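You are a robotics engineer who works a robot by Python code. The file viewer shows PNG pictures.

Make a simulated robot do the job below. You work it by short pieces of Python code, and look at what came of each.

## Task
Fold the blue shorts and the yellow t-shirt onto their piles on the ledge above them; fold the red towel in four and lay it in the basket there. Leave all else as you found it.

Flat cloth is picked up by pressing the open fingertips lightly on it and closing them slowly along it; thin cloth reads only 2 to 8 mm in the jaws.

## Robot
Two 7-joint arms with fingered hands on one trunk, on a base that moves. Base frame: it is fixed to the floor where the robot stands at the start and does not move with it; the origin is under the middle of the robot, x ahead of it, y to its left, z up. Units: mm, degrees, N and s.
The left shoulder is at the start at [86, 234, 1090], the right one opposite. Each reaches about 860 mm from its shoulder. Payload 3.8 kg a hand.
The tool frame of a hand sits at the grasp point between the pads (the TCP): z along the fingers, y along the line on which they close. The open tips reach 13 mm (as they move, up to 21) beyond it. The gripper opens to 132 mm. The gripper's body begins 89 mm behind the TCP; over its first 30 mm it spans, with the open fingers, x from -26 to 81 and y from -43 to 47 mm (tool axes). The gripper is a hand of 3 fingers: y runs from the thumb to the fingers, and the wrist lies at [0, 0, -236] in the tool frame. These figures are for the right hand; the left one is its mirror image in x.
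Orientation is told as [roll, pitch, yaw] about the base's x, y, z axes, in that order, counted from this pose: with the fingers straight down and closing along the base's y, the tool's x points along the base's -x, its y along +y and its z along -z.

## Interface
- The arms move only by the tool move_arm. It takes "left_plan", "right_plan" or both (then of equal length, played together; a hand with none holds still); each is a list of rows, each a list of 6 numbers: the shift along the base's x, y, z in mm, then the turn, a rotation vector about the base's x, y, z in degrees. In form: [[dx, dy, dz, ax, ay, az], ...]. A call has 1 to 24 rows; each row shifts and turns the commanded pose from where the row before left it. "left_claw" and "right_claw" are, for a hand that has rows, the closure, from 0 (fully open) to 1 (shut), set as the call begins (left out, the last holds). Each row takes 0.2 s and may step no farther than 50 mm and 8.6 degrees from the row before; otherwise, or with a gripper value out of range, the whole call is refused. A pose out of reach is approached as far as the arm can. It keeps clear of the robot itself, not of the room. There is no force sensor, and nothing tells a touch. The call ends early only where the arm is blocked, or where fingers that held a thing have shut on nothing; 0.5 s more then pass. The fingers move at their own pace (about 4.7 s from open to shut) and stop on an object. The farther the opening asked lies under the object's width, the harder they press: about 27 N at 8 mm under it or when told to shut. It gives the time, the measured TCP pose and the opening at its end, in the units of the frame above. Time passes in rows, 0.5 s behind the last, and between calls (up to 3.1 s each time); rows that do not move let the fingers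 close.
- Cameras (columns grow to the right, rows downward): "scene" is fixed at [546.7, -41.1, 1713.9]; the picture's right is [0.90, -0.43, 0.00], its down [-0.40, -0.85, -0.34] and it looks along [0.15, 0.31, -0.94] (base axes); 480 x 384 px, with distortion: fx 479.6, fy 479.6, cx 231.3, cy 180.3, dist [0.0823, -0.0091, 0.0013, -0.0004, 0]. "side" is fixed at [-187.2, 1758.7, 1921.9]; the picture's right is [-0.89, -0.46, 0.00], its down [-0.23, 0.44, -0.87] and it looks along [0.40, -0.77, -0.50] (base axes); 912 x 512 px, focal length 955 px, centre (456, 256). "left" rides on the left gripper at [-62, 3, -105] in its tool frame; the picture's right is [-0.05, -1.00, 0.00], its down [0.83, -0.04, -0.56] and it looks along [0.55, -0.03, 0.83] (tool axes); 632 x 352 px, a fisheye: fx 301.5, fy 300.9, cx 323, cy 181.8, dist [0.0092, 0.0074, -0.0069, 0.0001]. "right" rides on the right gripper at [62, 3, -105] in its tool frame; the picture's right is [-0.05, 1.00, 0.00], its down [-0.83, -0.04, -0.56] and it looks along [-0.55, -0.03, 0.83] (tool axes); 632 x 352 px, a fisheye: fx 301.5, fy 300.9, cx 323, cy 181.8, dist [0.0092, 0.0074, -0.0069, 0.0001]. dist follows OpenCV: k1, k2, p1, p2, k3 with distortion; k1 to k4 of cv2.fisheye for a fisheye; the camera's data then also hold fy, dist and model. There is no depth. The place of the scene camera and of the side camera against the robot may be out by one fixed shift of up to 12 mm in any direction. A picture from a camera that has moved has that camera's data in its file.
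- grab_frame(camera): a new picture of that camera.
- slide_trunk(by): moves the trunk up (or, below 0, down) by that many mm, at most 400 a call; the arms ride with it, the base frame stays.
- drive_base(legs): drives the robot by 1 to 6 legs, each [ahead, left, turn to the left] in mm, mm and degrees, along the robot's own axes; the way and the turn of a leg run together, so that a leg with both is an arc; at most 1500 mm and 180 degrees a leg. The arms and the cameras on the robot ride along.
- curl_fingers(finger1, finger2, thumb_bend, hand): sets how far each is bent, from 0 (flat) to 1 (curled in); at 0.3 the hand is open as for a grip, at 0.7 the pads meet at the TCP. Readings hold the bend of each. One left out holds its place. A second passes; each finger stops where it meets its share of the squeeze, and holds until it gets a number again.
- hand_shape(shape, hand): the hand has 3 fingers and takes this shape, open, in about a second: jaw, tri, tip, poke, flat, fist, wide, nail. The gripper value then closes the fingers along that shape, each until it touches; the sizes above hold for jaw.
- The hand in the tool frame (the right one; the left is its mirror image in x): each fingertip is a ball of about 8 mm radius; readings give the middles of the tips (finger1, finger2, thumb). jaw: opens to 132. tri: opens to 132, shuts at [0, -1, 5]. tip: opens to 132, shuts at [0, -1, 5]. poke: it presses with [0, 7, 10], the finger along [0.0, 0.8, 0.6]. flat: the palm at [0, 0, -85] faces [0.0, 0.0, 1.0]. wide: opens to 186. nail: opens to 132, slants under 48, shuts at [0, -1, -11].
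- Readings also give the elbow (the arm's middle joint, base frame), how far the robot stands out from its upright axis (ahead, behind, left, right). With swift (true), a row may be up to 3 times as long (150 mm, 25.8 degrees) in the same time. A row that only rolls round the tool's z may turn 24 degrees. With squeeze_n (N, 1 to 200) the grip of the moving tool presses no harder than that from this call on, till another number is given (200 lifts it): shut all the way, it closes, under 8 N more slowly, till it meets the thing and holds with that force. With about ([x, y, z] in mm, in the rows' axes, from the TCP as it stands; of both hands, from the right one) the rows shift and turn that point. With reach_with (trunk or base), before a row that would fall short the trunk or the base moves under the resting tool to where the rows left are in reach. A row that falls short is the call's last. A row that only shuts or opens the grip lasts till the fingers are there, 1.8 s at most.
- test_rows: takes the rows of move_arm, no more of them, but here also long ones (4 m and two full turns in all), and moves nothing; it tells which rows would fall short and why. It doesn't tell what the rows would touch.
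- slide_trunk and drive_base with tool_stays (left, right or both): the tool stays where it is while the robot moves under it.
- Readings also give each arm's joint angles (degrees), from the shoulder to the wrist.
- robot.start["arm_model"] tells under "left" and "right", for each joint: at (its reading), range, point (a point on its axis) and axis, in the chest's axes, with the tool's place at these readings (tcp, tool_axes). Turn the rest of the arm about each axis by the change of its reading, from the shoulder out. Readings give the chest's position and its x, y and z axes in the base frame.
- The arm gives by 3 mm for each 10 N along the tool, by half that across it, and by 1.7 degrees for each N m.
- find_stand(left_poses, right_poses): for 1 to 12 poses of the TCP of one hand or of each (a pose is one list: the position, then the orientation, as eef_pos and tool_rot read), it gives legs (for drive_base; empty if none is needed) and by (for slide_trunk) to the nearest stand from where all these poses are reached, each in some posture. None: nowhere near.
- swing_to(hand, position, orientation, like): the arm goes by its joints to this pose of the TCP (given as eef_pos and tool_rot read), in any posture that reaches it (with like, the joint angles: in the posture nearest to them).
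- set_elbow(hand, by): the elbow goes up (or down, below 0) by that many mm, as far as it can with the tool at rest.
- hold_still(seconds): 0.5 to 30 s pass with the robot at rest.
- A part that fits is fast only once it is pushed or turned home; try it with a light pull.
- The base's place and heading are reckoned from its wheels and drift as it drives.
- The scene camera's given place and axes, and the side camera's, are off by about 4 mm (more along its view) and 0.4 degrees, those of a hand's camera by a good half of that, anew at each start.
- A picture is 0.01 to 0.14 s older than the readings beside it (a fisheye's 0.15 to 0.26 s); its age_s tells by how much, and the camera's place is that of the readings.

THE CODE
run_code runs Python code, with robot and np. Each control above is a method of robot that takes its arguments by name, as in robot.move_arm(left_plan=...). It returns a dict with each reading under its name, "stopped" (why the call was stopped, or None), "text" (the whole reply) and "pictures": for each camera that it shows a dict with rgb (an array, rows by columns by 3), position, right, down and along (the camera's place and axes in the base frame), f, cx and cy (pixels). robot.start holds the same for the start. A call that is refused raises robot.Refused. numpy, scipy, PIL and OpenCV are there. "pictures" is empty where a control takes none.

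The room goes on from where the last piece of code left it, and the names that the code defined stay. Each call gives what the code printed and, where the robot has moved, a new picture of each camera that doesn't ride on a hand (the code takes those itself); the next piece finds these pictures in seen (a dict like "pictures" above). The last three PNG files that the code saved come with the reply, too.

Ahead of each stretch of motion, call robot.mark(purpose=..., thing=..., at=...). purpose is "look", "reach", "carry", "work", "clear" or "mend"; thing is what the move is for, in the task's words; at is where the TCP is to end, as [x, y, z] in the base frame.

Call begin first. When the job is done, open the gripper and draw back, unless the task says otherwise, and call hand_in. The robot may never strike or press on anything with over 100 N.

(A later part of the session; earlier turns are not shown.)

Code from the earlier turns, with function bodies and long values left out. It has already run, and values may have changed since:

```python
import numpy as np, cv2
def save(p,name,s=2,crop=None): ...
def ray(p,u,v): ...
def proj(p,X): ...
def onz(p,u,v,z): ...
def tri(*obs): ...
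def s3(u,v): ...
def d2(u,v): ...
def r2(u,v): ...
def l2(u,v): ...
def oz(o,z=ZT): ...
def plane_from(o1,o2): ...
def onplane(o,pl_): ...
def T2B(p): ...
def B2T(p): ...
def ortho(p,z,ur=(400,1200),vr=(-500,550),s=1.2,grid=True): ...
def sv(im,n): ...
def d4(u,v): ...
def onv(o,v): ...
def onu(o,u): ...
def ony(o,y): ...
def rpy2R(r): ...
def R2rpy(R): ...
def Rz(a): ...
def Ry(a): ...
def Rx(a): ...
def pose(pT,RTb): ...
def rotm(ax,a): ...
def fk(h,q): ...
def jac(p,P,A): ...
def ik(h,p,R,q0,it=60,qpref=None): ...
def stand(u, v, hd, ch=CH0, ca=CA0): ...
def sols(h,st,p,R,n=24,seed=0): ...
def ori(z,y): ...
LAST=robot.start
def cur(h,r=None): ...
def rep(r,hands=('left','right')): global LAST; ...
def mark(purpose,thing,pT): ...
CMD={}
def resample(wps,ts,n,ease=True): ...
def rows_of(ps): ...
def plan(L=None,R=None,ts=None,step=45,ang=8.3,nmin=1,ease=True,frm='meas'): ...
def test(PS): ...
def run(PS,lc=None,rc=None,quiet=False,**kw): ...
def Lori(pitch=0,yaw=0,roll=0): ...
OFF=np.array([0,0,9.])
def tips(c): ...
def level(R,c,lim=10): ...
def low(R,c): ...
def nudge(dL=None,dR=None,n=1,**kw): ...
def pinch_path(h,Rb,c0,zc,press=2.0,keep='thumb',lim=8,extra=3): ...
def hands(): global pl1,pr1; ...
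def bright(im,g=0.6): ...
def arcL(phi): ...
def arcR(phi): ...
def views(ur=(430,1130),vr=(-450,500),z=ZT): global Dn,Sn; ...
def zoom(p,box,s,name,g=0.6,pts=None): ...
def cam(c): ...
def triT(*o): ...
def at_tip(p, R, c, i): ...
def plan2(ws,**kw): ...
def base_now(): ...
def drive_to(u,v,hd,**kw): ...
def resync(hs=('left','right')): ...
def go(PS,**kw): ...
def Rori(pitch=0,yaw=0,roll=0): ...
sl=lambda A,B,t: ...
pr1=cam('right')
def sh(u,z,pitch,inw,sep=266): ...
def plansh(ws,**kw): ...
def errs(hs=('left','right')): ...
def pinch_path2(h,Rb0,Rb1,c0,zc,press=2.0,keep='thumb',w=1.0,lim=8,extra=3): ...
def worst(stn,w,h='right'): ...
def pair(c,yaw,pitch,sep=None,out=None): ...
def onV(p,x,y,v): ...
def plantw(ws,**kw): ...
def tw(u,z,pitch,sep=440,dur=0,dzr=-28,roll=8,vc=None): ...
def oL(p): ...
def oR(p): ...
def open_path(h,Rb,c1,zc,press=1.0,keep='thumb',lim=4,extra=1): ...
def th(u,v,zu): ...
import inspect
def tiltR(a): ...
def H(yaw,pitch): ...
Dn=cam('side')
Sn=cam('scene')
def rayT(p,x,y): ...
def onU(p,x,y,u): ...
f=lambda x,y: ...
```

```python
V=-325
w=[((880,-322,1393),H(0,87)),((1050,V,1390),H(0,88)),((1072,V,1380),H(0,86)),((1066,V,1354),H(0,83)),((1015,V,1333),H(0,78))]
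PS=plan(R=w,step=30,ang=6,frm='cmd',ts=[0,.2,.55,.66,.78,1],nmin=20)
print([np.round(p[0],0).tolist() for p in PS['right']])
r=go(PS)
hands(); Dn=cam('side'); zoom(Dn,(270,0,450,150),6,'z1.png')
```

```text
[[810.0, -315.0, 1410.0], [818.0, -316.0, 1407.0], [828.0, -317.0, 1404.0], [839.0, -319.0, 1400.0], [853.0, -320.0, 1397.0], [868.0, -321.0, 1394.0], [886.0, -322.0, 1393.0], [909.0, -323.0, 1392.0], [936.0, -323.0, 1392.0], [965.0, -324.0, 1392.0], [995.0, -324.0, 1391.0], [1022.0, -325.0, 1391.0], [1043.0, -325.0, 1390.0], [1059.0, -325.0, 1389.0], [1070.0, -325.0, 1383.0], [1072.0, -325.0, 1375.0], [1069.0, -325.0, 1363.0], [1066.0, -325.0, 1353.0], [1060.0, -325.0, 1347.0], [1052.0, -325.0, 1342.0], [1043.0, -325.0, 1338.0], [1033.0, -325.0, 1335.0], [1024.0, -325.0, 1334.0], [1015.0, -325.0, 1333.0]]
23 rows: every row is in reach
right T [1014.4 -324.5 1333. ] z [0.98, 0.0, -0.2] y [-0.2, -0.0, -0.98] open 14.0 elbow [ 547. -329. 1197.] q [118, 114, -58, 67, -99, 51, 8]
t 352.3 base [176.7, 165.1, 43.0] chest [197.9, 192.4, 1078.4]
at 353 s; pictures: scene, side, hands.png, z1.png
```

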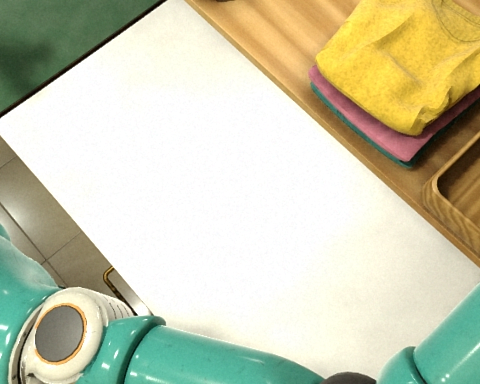

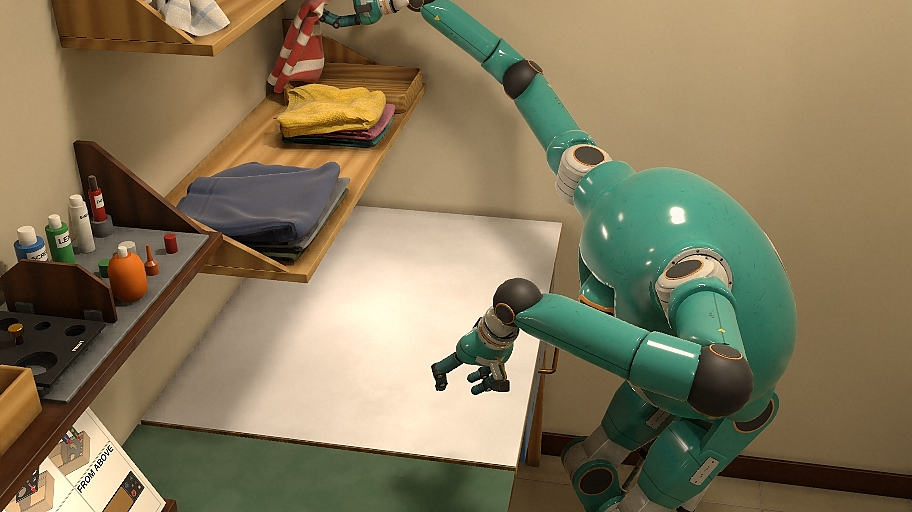

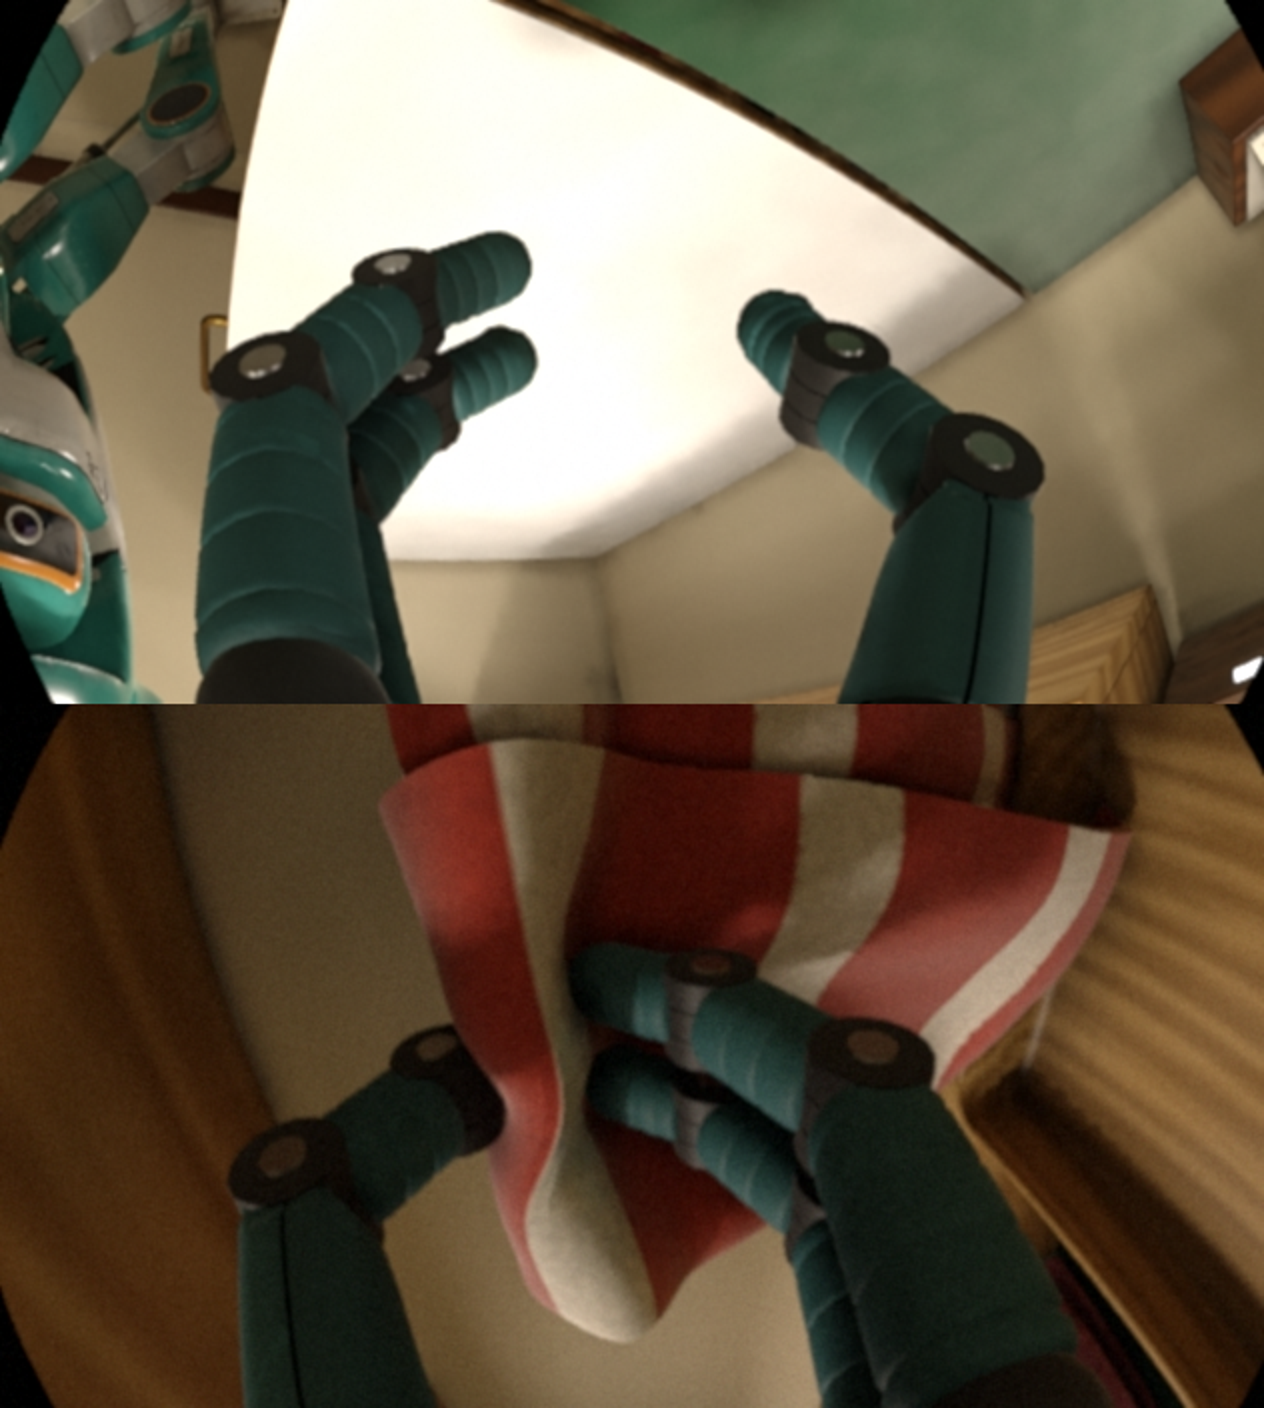

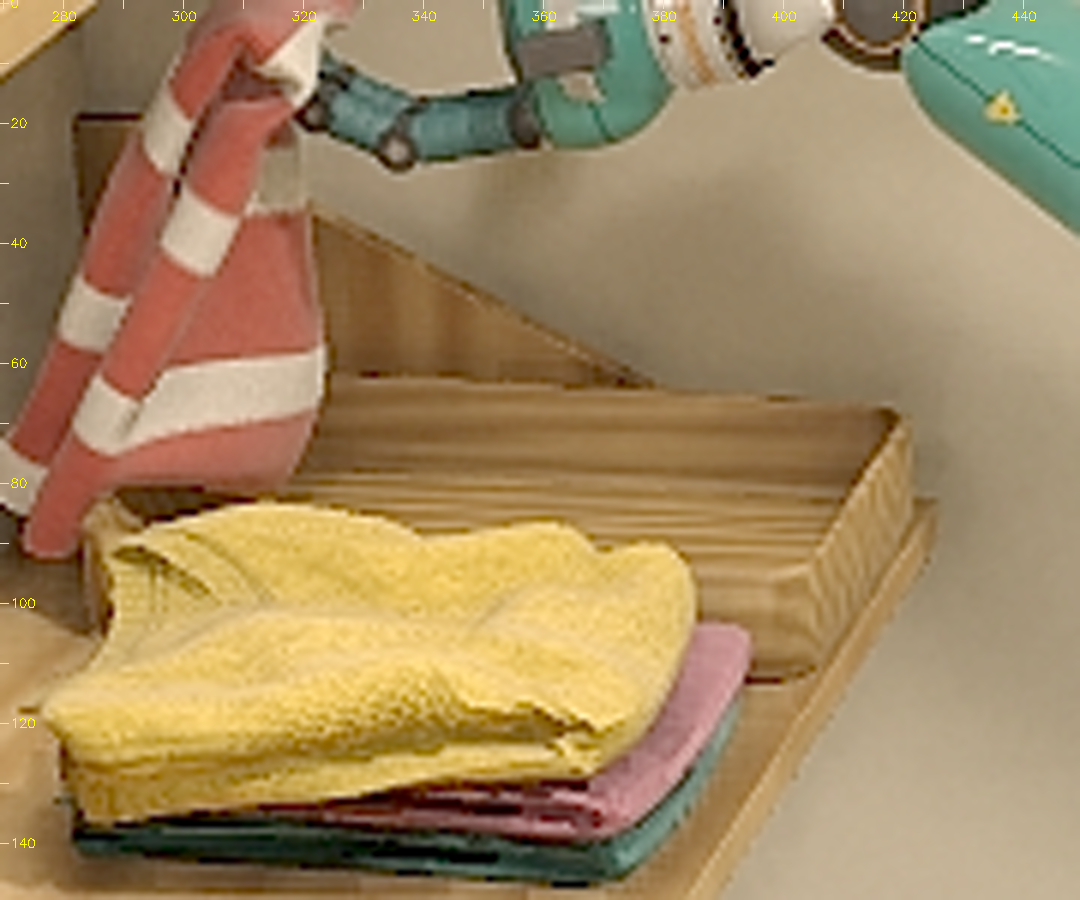

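```python
print('rim corner',B2T(onz(Dn,284,85,1183)).round(),B2T(onz(pr1,*f(955,1100),1183)).round(), triT((Dn,284.5,84),(pr1,*f(955,1100))))
print('floor back',[B2T(onz(pr1,*f(*xy),1146)).round() for xy in [(1030,1065),(1045,1000),(1132,810)]])
print('floor left',[B2T(onz(pr1,*f(*xy),1146)).round() for xy in [(1030,1068),(1120,1165),(1264,1310)]])
print('rim left',[B2T(onz(pr1,*f(*xy),1183)).round() for xy in [(980,1150),(1100,1290),(1205,1400)]])
print('towel corner',B2T(onz(pr1,*f(1130,832),1152)).round())
w=[((965,V,1302),H(0,68)),((925,V,1268),H(0,58))]
PS=plan(R=w,step=22,ang=5,frm='cmd')
r=go(PS)
hands(); Dn=cam('side'); zoom(Dn,(255,0,435,150),6,'z1.png')
```

```text
rim corner [1085. -248. 1183.] [1078. -229. 1183.] (array([1076., -233., 1189.]), [2.6, 2.6])
floor back [array([1072., -246., 1146.]), array([1075., -278., 1146.]), array([1052., -368., 1146.])]
floor left [array([1072., -244., 1146.]), array([1007., -239., 1146.]), array([ 921., -244., 1146.])]
rim left [array([1054., -220., 1183.]), array([ 970., -221., 1183.]), array([ 912., -231., 1183.])]
towel corner [1047. -361. 1152.]
7 rows: every row is in reach
right T [ 923.8 -324.6 1268.8] z [0.85, 0.0, -0.53] y [-0.53, -0.0, -0.85] open 13.5 elbow [ 504. -353. 1191.] q [123, 123, -59, 79, -95, 75, 11]
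t 354.7 base [176.7, 165.1, 43.0] chest [197.8, 192.3, 1078.3]
at 355 s; pictures: scene, side, hands.png, z1.png
```

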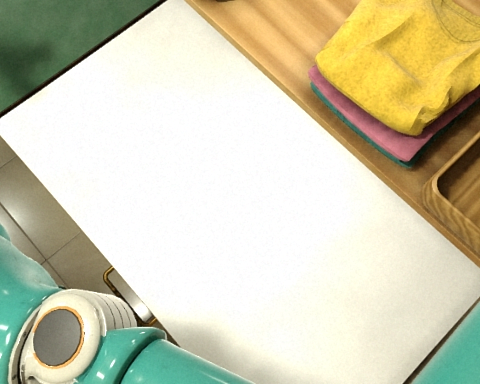

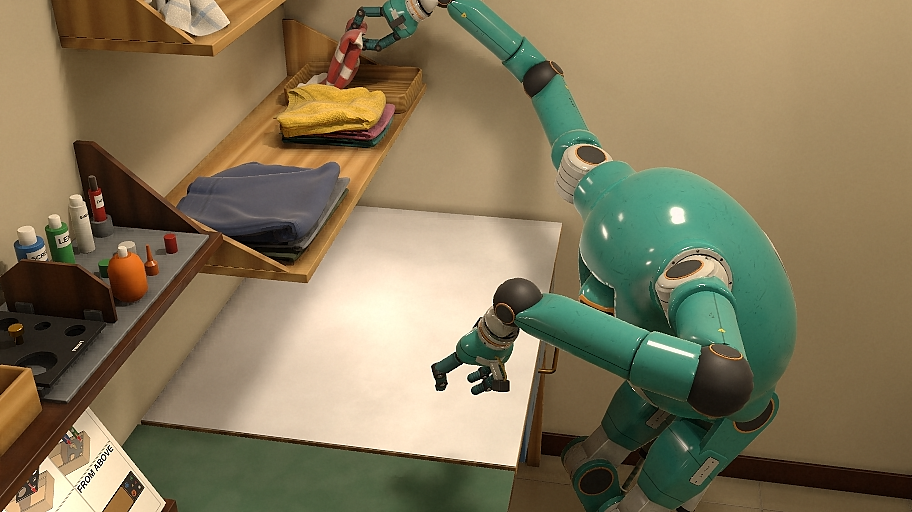

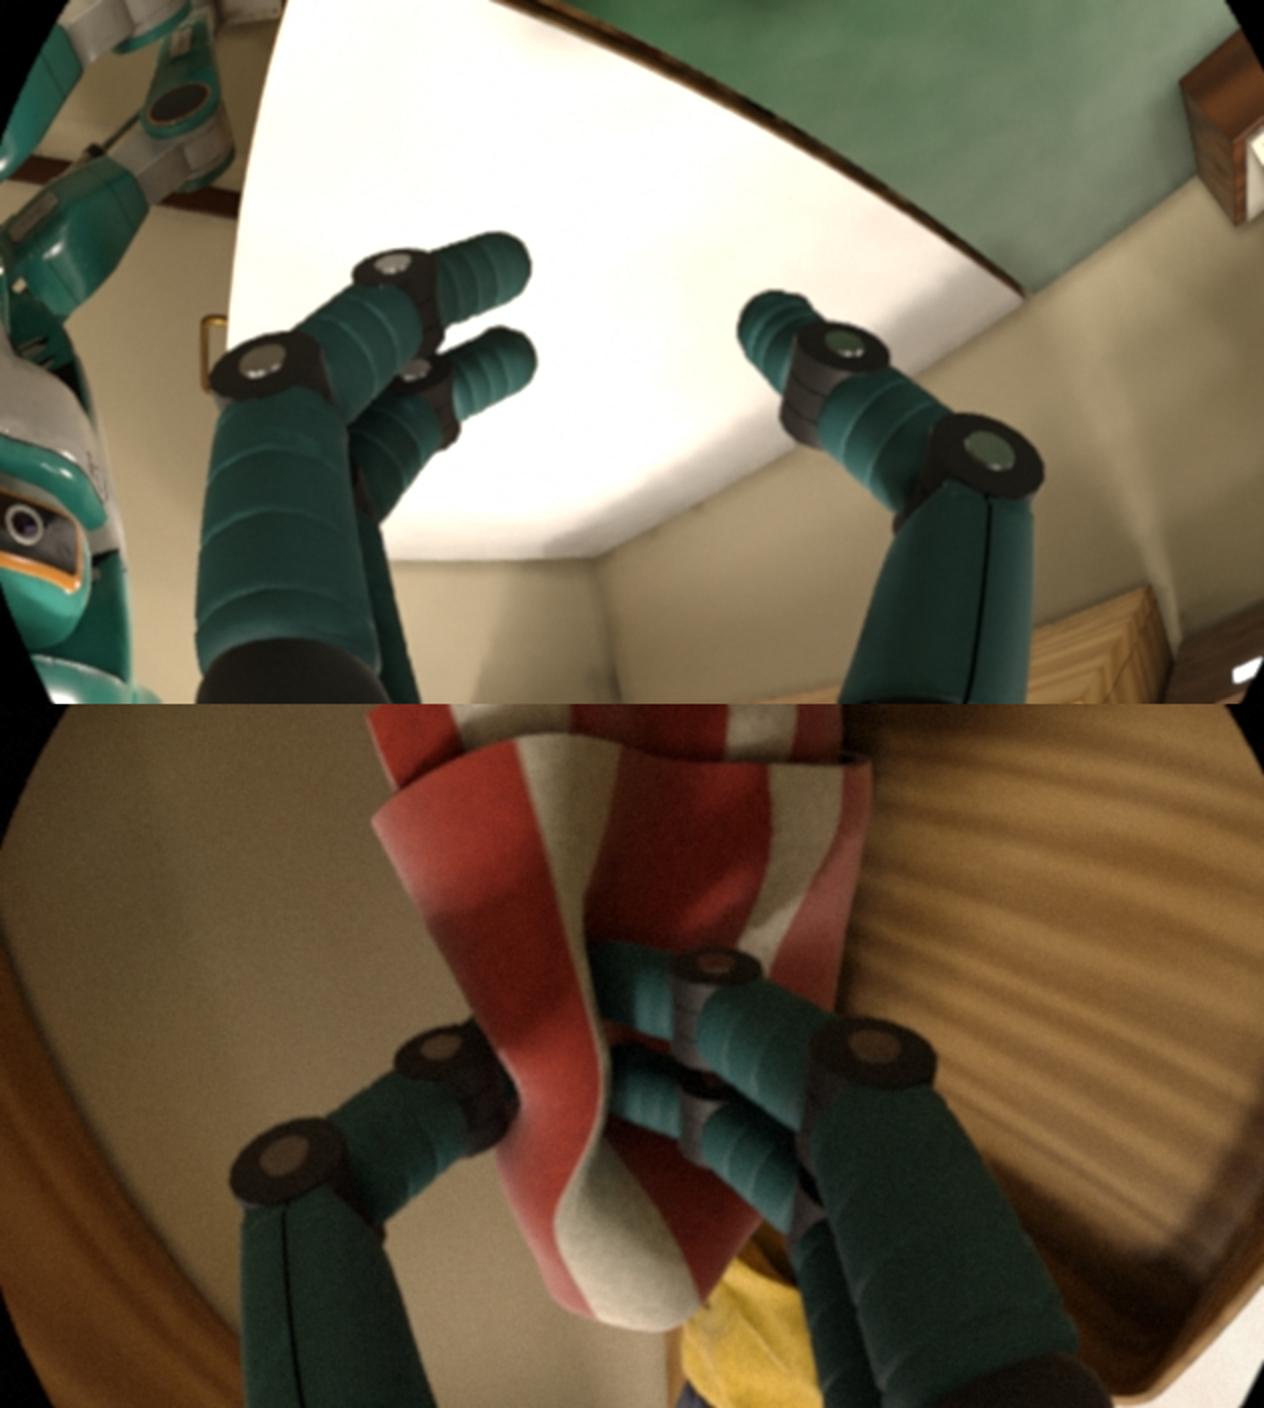

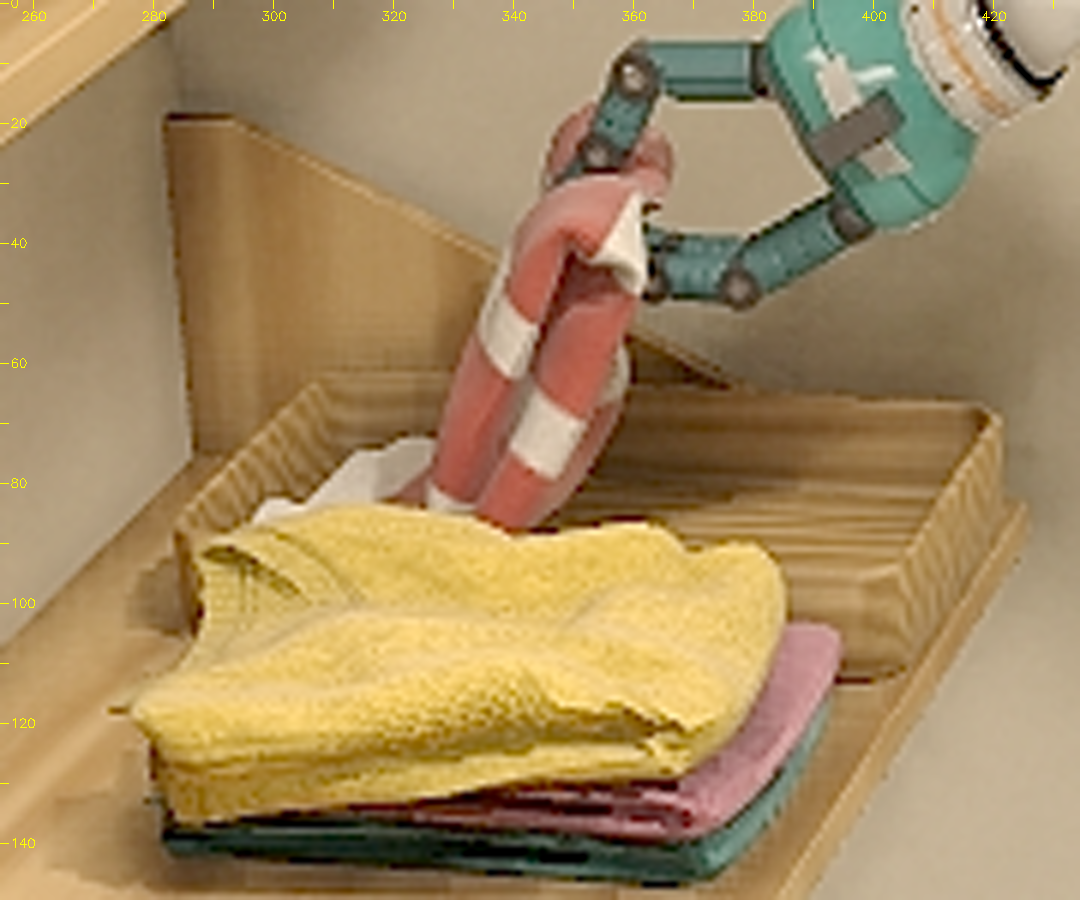

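```python
for xy in [(321,72),(313,75),(297,85),(326,73)]: print(xy,[B2T(onz(Dn,*xy,z)).round().tolist() for z in (1160,1170)])
for xy in [(378,47),(363,46),(360,12),(396,36)]: print(xy,onV(Dn,*xy,-305))
w=[((890,V,1226),H(0,46)),((868,V,1194),H(0,36))]
PS=plan(R=w,step=20,ang=5,frm='cmd')
r=go(PS)
hands(); Dn=cam('side'); zoom(Dn,(270,0,450,150),6,'z1.png')
```

```text
(321, 72) [[1051.0, -414.0, 1160.0], [1041.0, -386.0, 1170.0]]
(313, 75) [[1063.0, -389.0, 1160.0], [1053.0, -361.0, 1170.0]]
(297, 85) [[1078.0, -314.0, 1160.0], [1068.0, -288.0, 1170.0]]
(326, 73) [[1036.0, -409.0, 1160.0], [1027.0, -381.0, 1170.0]]
(378, 47) [ 876. -305. 1265.]
(363, 46) [ 911. -305. 1266.]
(360, 12) [ 914. -305. 1343.]
(396, 36) [ 834. -305. 1293.]
6 rows: every row is in reach
right T [ 866.6 -325.  1194.5] z [0.59, 0.0, -0.81] y [-0.81, -0.0, -0.59] open 13.3 elbow [ 502. -354. 1192.] q [121, 124, -59, 80, -89, 94, 11]
t 356.9 base [176.8, 165.2, 43.0] chest [197.7, 192.3, 1078.5]
at 357 s; pictures: scene, side, hands.png, z1.png
```

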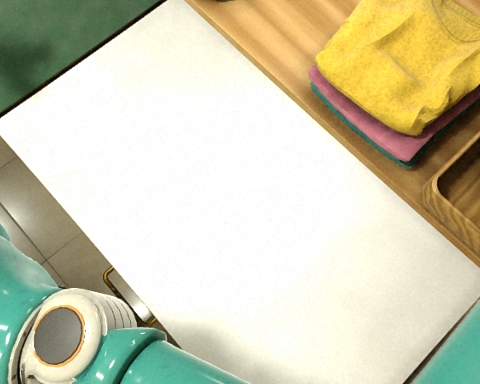

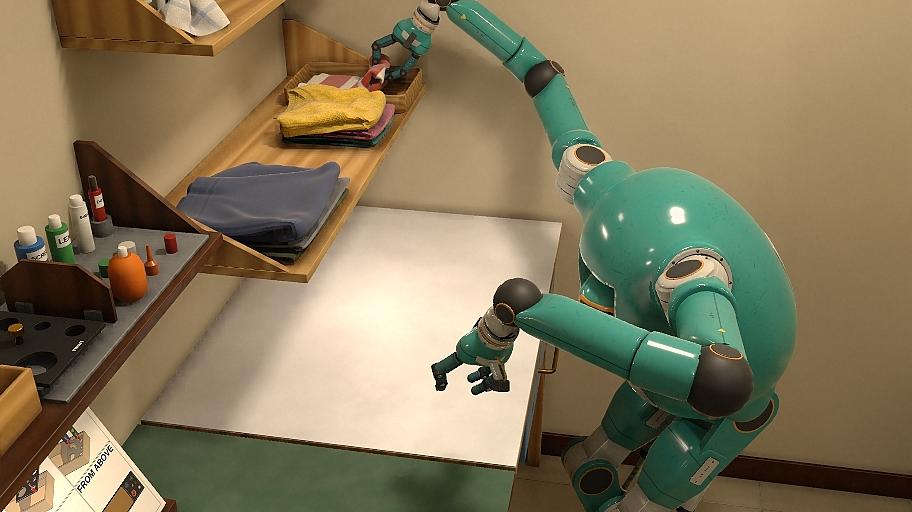

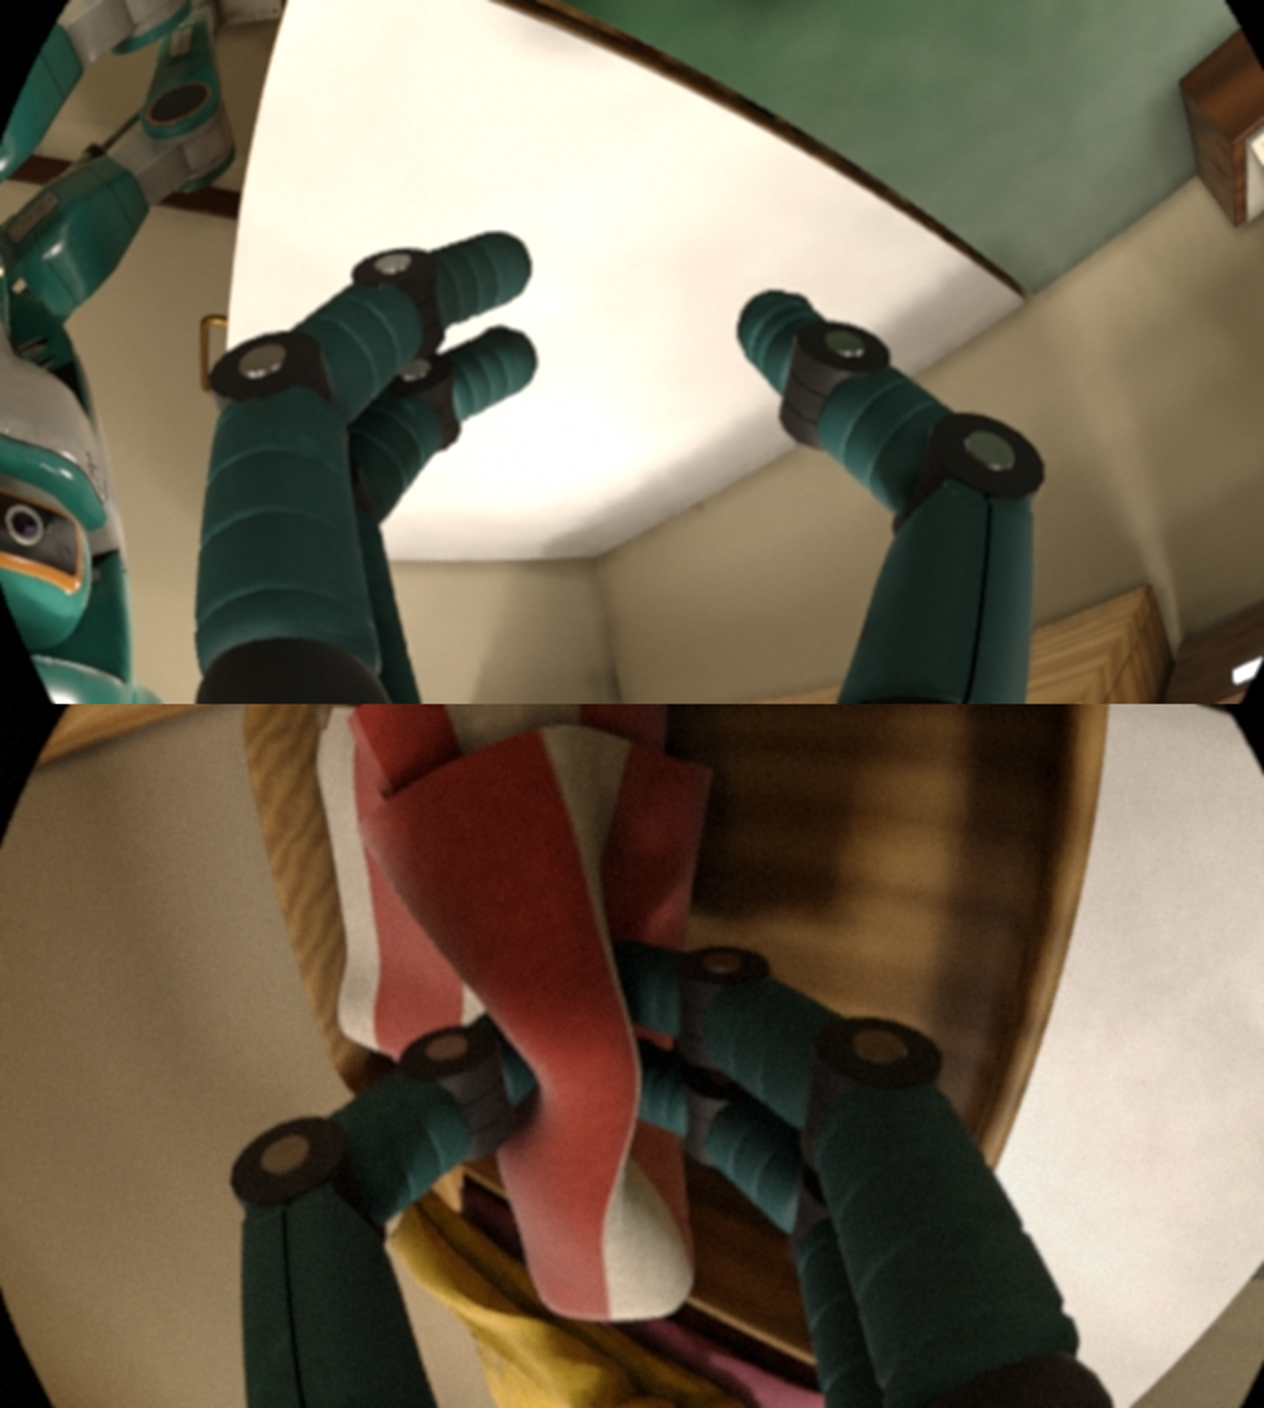

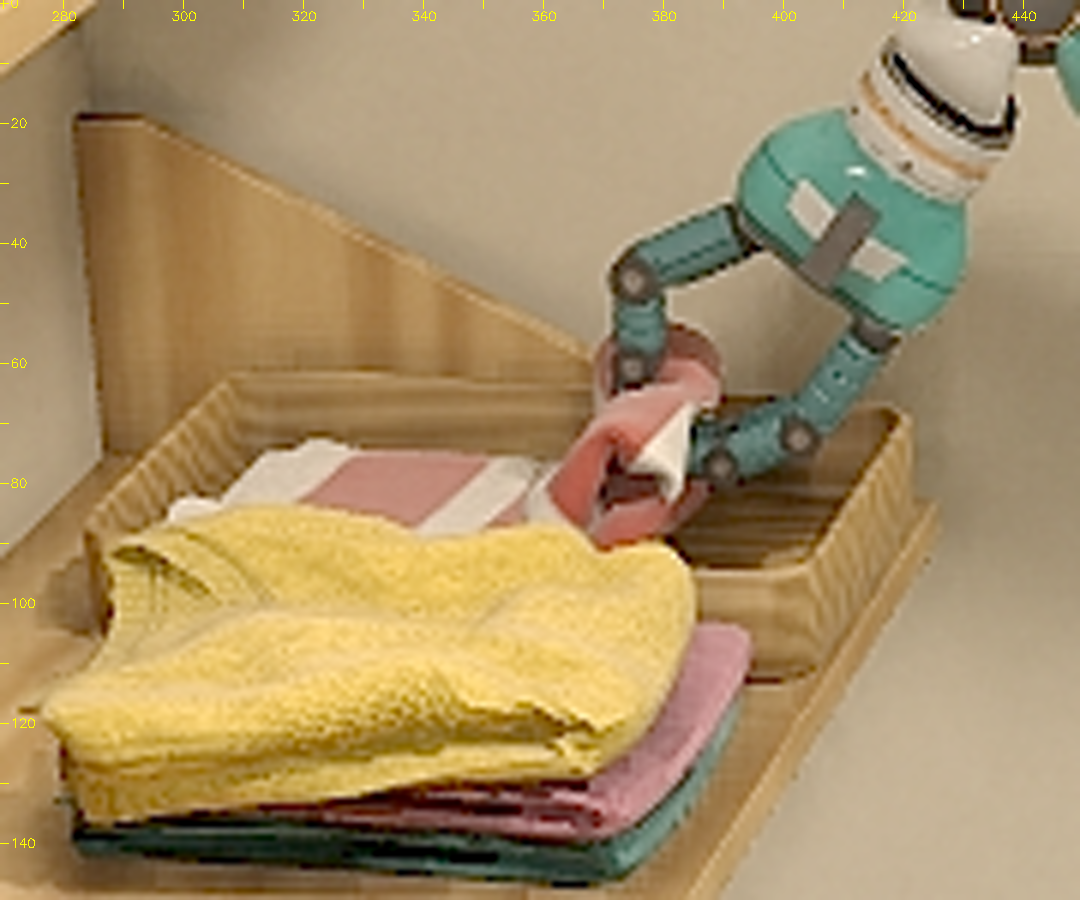

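```python
print('front rim',[B2T(onz(pr1,*f(*xy),1183)).round() for xy in [(1108,706),(1070,950),(1000,1170),(1075,706),(1040,950)]])
PS=plan(R=[((855,V,1189),H(0,31))],step=10,ang=3,frm='cmd')
r=run(PS)
mark('clear','red towel',(765,-305,1265))
ps=[CMD['right']]
for i in range(1,11):
    t=i/10; ps.append((np.array([855-9*t,V,1189+21*t]),H(0,31-2*t)))
CMDs=CMD['right']; CMD['right']=ps[-1]
P2=plan(R=[((812,V+2,1232),H(0,33)),((765,-305,1265),H(0,42))],step=18,ang=4,frm='cmd',ease=False)
CMD['right']=CMDs
ps+=P2['right'][1:]
r=go({'right':ps},rc=.6)
hands(); Dn=cam('side'); zoom(Dn,(270,0,450,150),6,'z1.png')
```

```text
front rim [array([ 795., -393., 1183.]), array([ 795., -356., 1183.]), array([ 795., -312., 1183.]), array([ 800., -392., 1183.]), array([ 800., -355., 1183.])]
right T [ 854.1 -324.8 1189.3] z [0.52, -0.0, -0.86] y [-0.86, 0.0, -0.52] open 13.0 elbow [ 508. -350. 1194.] q [120, 122, -57, 78, -89, 100, 11]
t 358.0 base [176.8, 165.2, 43.0] chest [197.8, 192.3, 1078.5]
16 rows: every row is in reach
right T [ 764.  -304.8 1265.3] z [0.67, -0.0, -0.74] y [-0.74, 0.0, -0.67] open 53.3 elbow [ 440. -367. 1199.] q [116, 134, -40, 92, -83, 103, 18]
t 361.9 base [176.8, 165.2, 43.0] chest [198.0, 192.5, 1078.0]
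at 362 s; pictures: scene, side, hands.png, z1.png
```

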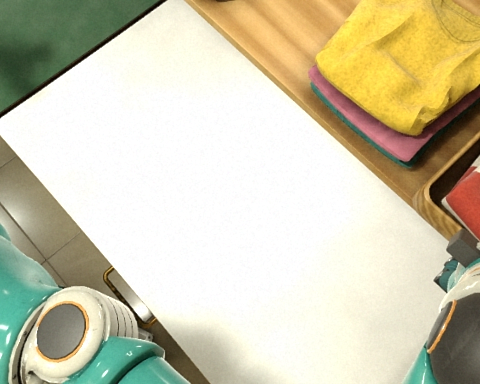

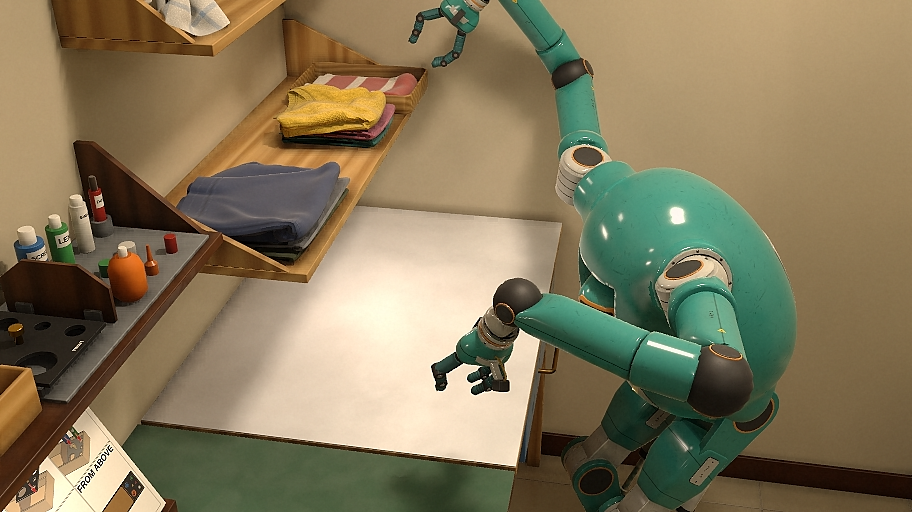

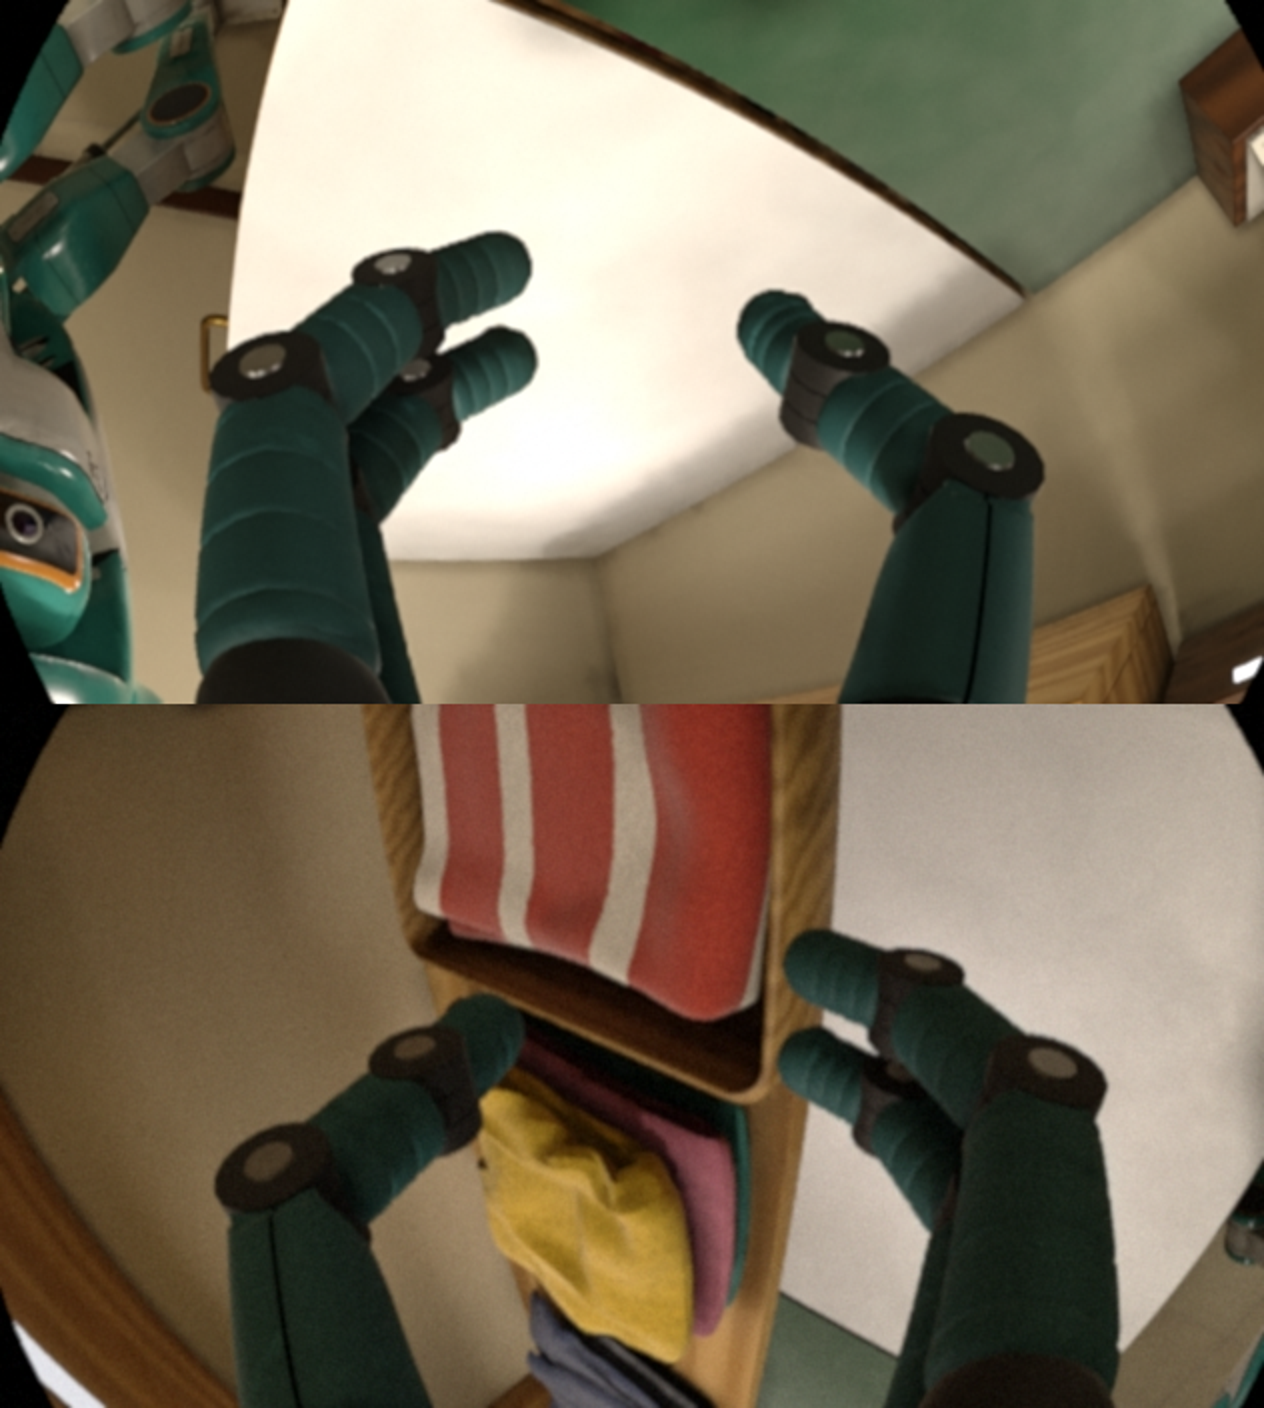

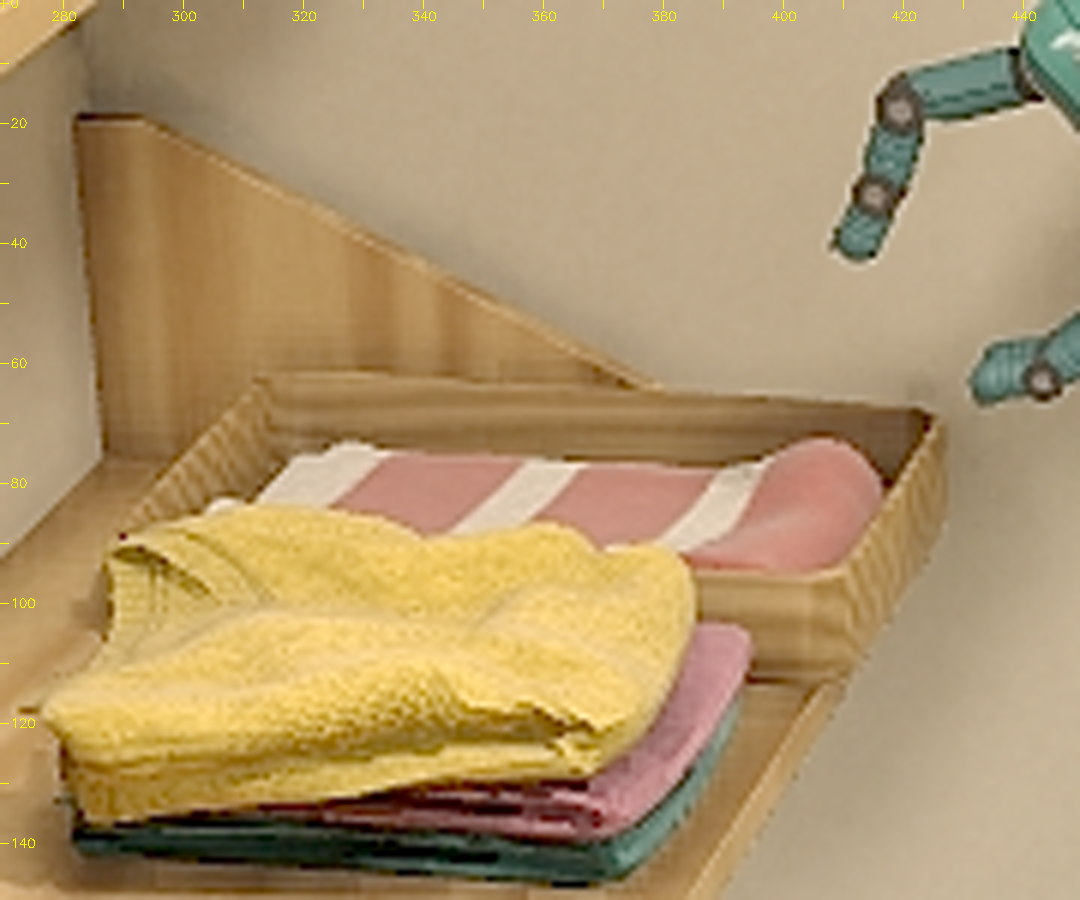

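```python
Sn=cam('scene')
zoom(Sn,(390,110,480,260),6,'z1.png')
zoom(pr1,(170,0,430,220),5,'z2.png',g=1.3) if 'g' in inspect.signature(zoom).parameters else None
sv(np.hstack([ortho(pr1,1160,(750,1130),(-440,-150),2.2),ortho(Dn,1160,(750,1130),(-440,-150),2.2)]),'o1.png')
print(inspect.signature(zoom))
print('corner before',B2T(onz(Dn,404,95,1183)).round(),'now',B2T(onz(Dn,410,95,1183)).round())
print('right corner before',B2T(onz(Dn,420,68,1183)).round(),'now',B2T(onz(Dn,426,68.5,1183)).round())
```

```text
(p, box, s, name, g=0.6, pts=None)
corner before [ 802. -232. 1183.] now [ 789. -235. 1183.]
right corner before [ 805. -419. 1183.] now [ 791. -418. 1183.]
at 362 s; pictures: z1.png, z2.png, o1.png
```

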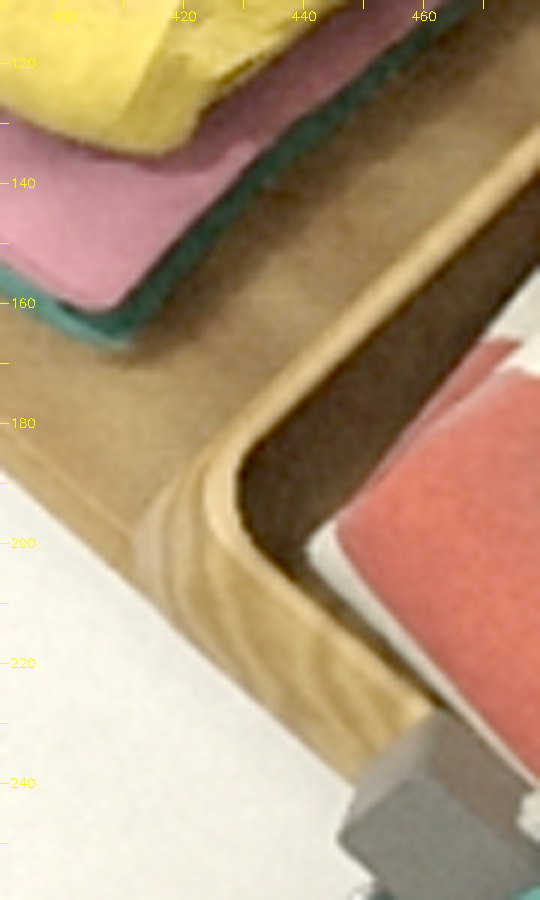

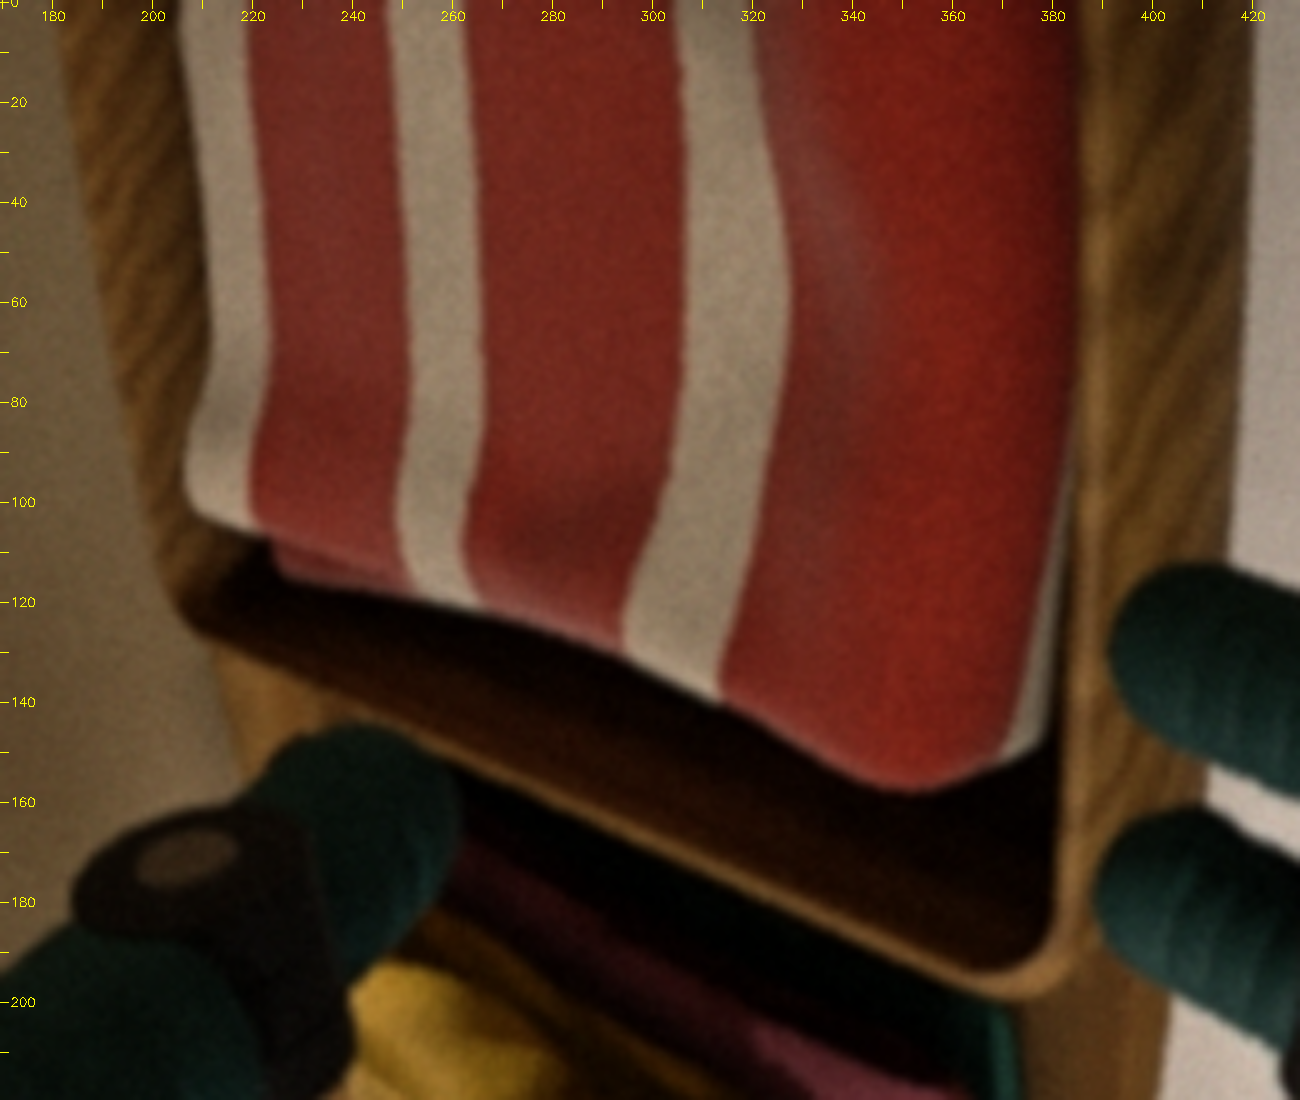

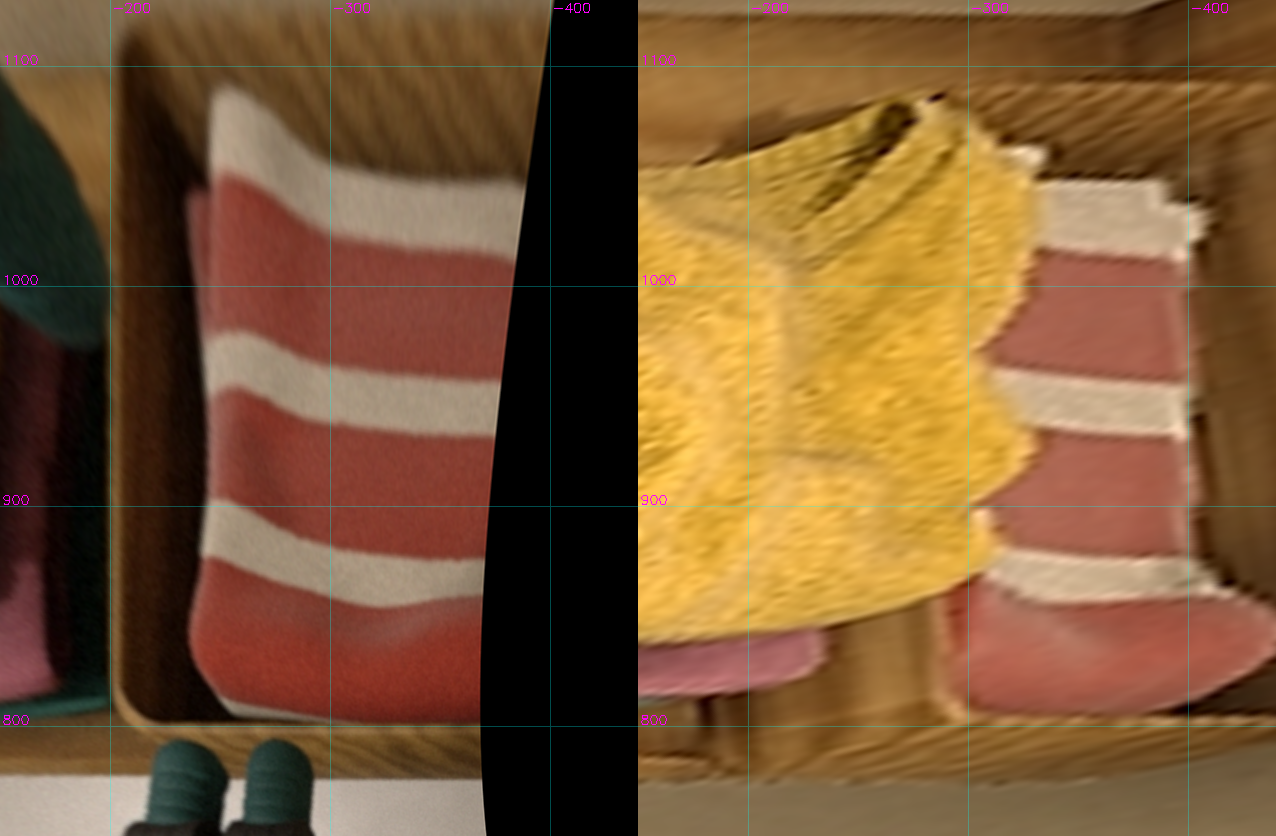

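```python
print('rim outer',[B2T(onz(pr1,*xy,1183)).round() for xy in [(392,5),(391,50),(388,140),(385,185)]])
print('wall foot',[B2T(onz(pr1,*xy,1141)).round() for xy in [(420,5),(419,50),(416,105)]])
print('ledge edge',[B2T(onz(pr1,*xy,1124)).round() for xy in [(403,205),(400,220)]])
print([l for l in LAST['text'].split('\n') if l.startswith('right_f')])
print(np.round(tips(.6)@H(0,42).T,1))
```

```text
rim outer [array([ 783., -365., 1183.]), array([ 783., -338., 1183.]), array([ 783., -278., 1183.]), array([ 783., -242., 1183.])]
wall foot [array([ 785., -366., 1141.]), array([ 784., -333., 1141.]), array([ 784., -291., 1141.])]
ledge edge [array([ 795., -181., 1124.]), array([ 796., -160., 1124.])]
['right_fingertips: [[12.6, 34.6, 5.4], [-11.9, 34.1, 6.0], [0.3, -36.1, 3.9]]']
[[-22.3 -12.2 -27.1]
 [-22.3  12.2 -27.1]
 [ 29.1   0.   20.8]]
at 362 s; pictures: none, as the robot has not moved
```

```python
mark('mend','basket',(811,-321,1193))
Rb=H(0,42)
PS=plan(R=[((776,-319,1205),Rb),((790,-321,1193),Rb)],step=22,frm='cmd')
ps=PS['right']+[(np.array([u,-321,1193.]),Rb) for u in (795,799,803,807,810,811.5)]
r=go({'right':ps})
Dn=cam('side'); zoom(Dn,(270,0,450,150),6,'z1.png')
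print('corner now',B2T(onz(Dn,404,95,1183)).round())
pr1=cam('right'); sv(cv2.resize(pr1['rgb'],None,fx=2,fy=2),'z2.png')
```

```text
11 rows: every row is in reach
right T [ 810.  -321.4 1193.5] z [0.67, 0.0, -0.74] y [-0.74, 0.0, -0.67] open 53.3 elbow [ 426. -376. 1180.] q [121, 138, -60, 97, -83, 87, 16]
t 364.4 base [176.8, 165.2, 43.0] chest [197.8, 192.3, 1078.5]
corner now [ 802. -232. 1183.]
at 364 s; pictures: scene, side, z1.png, z2.png
```

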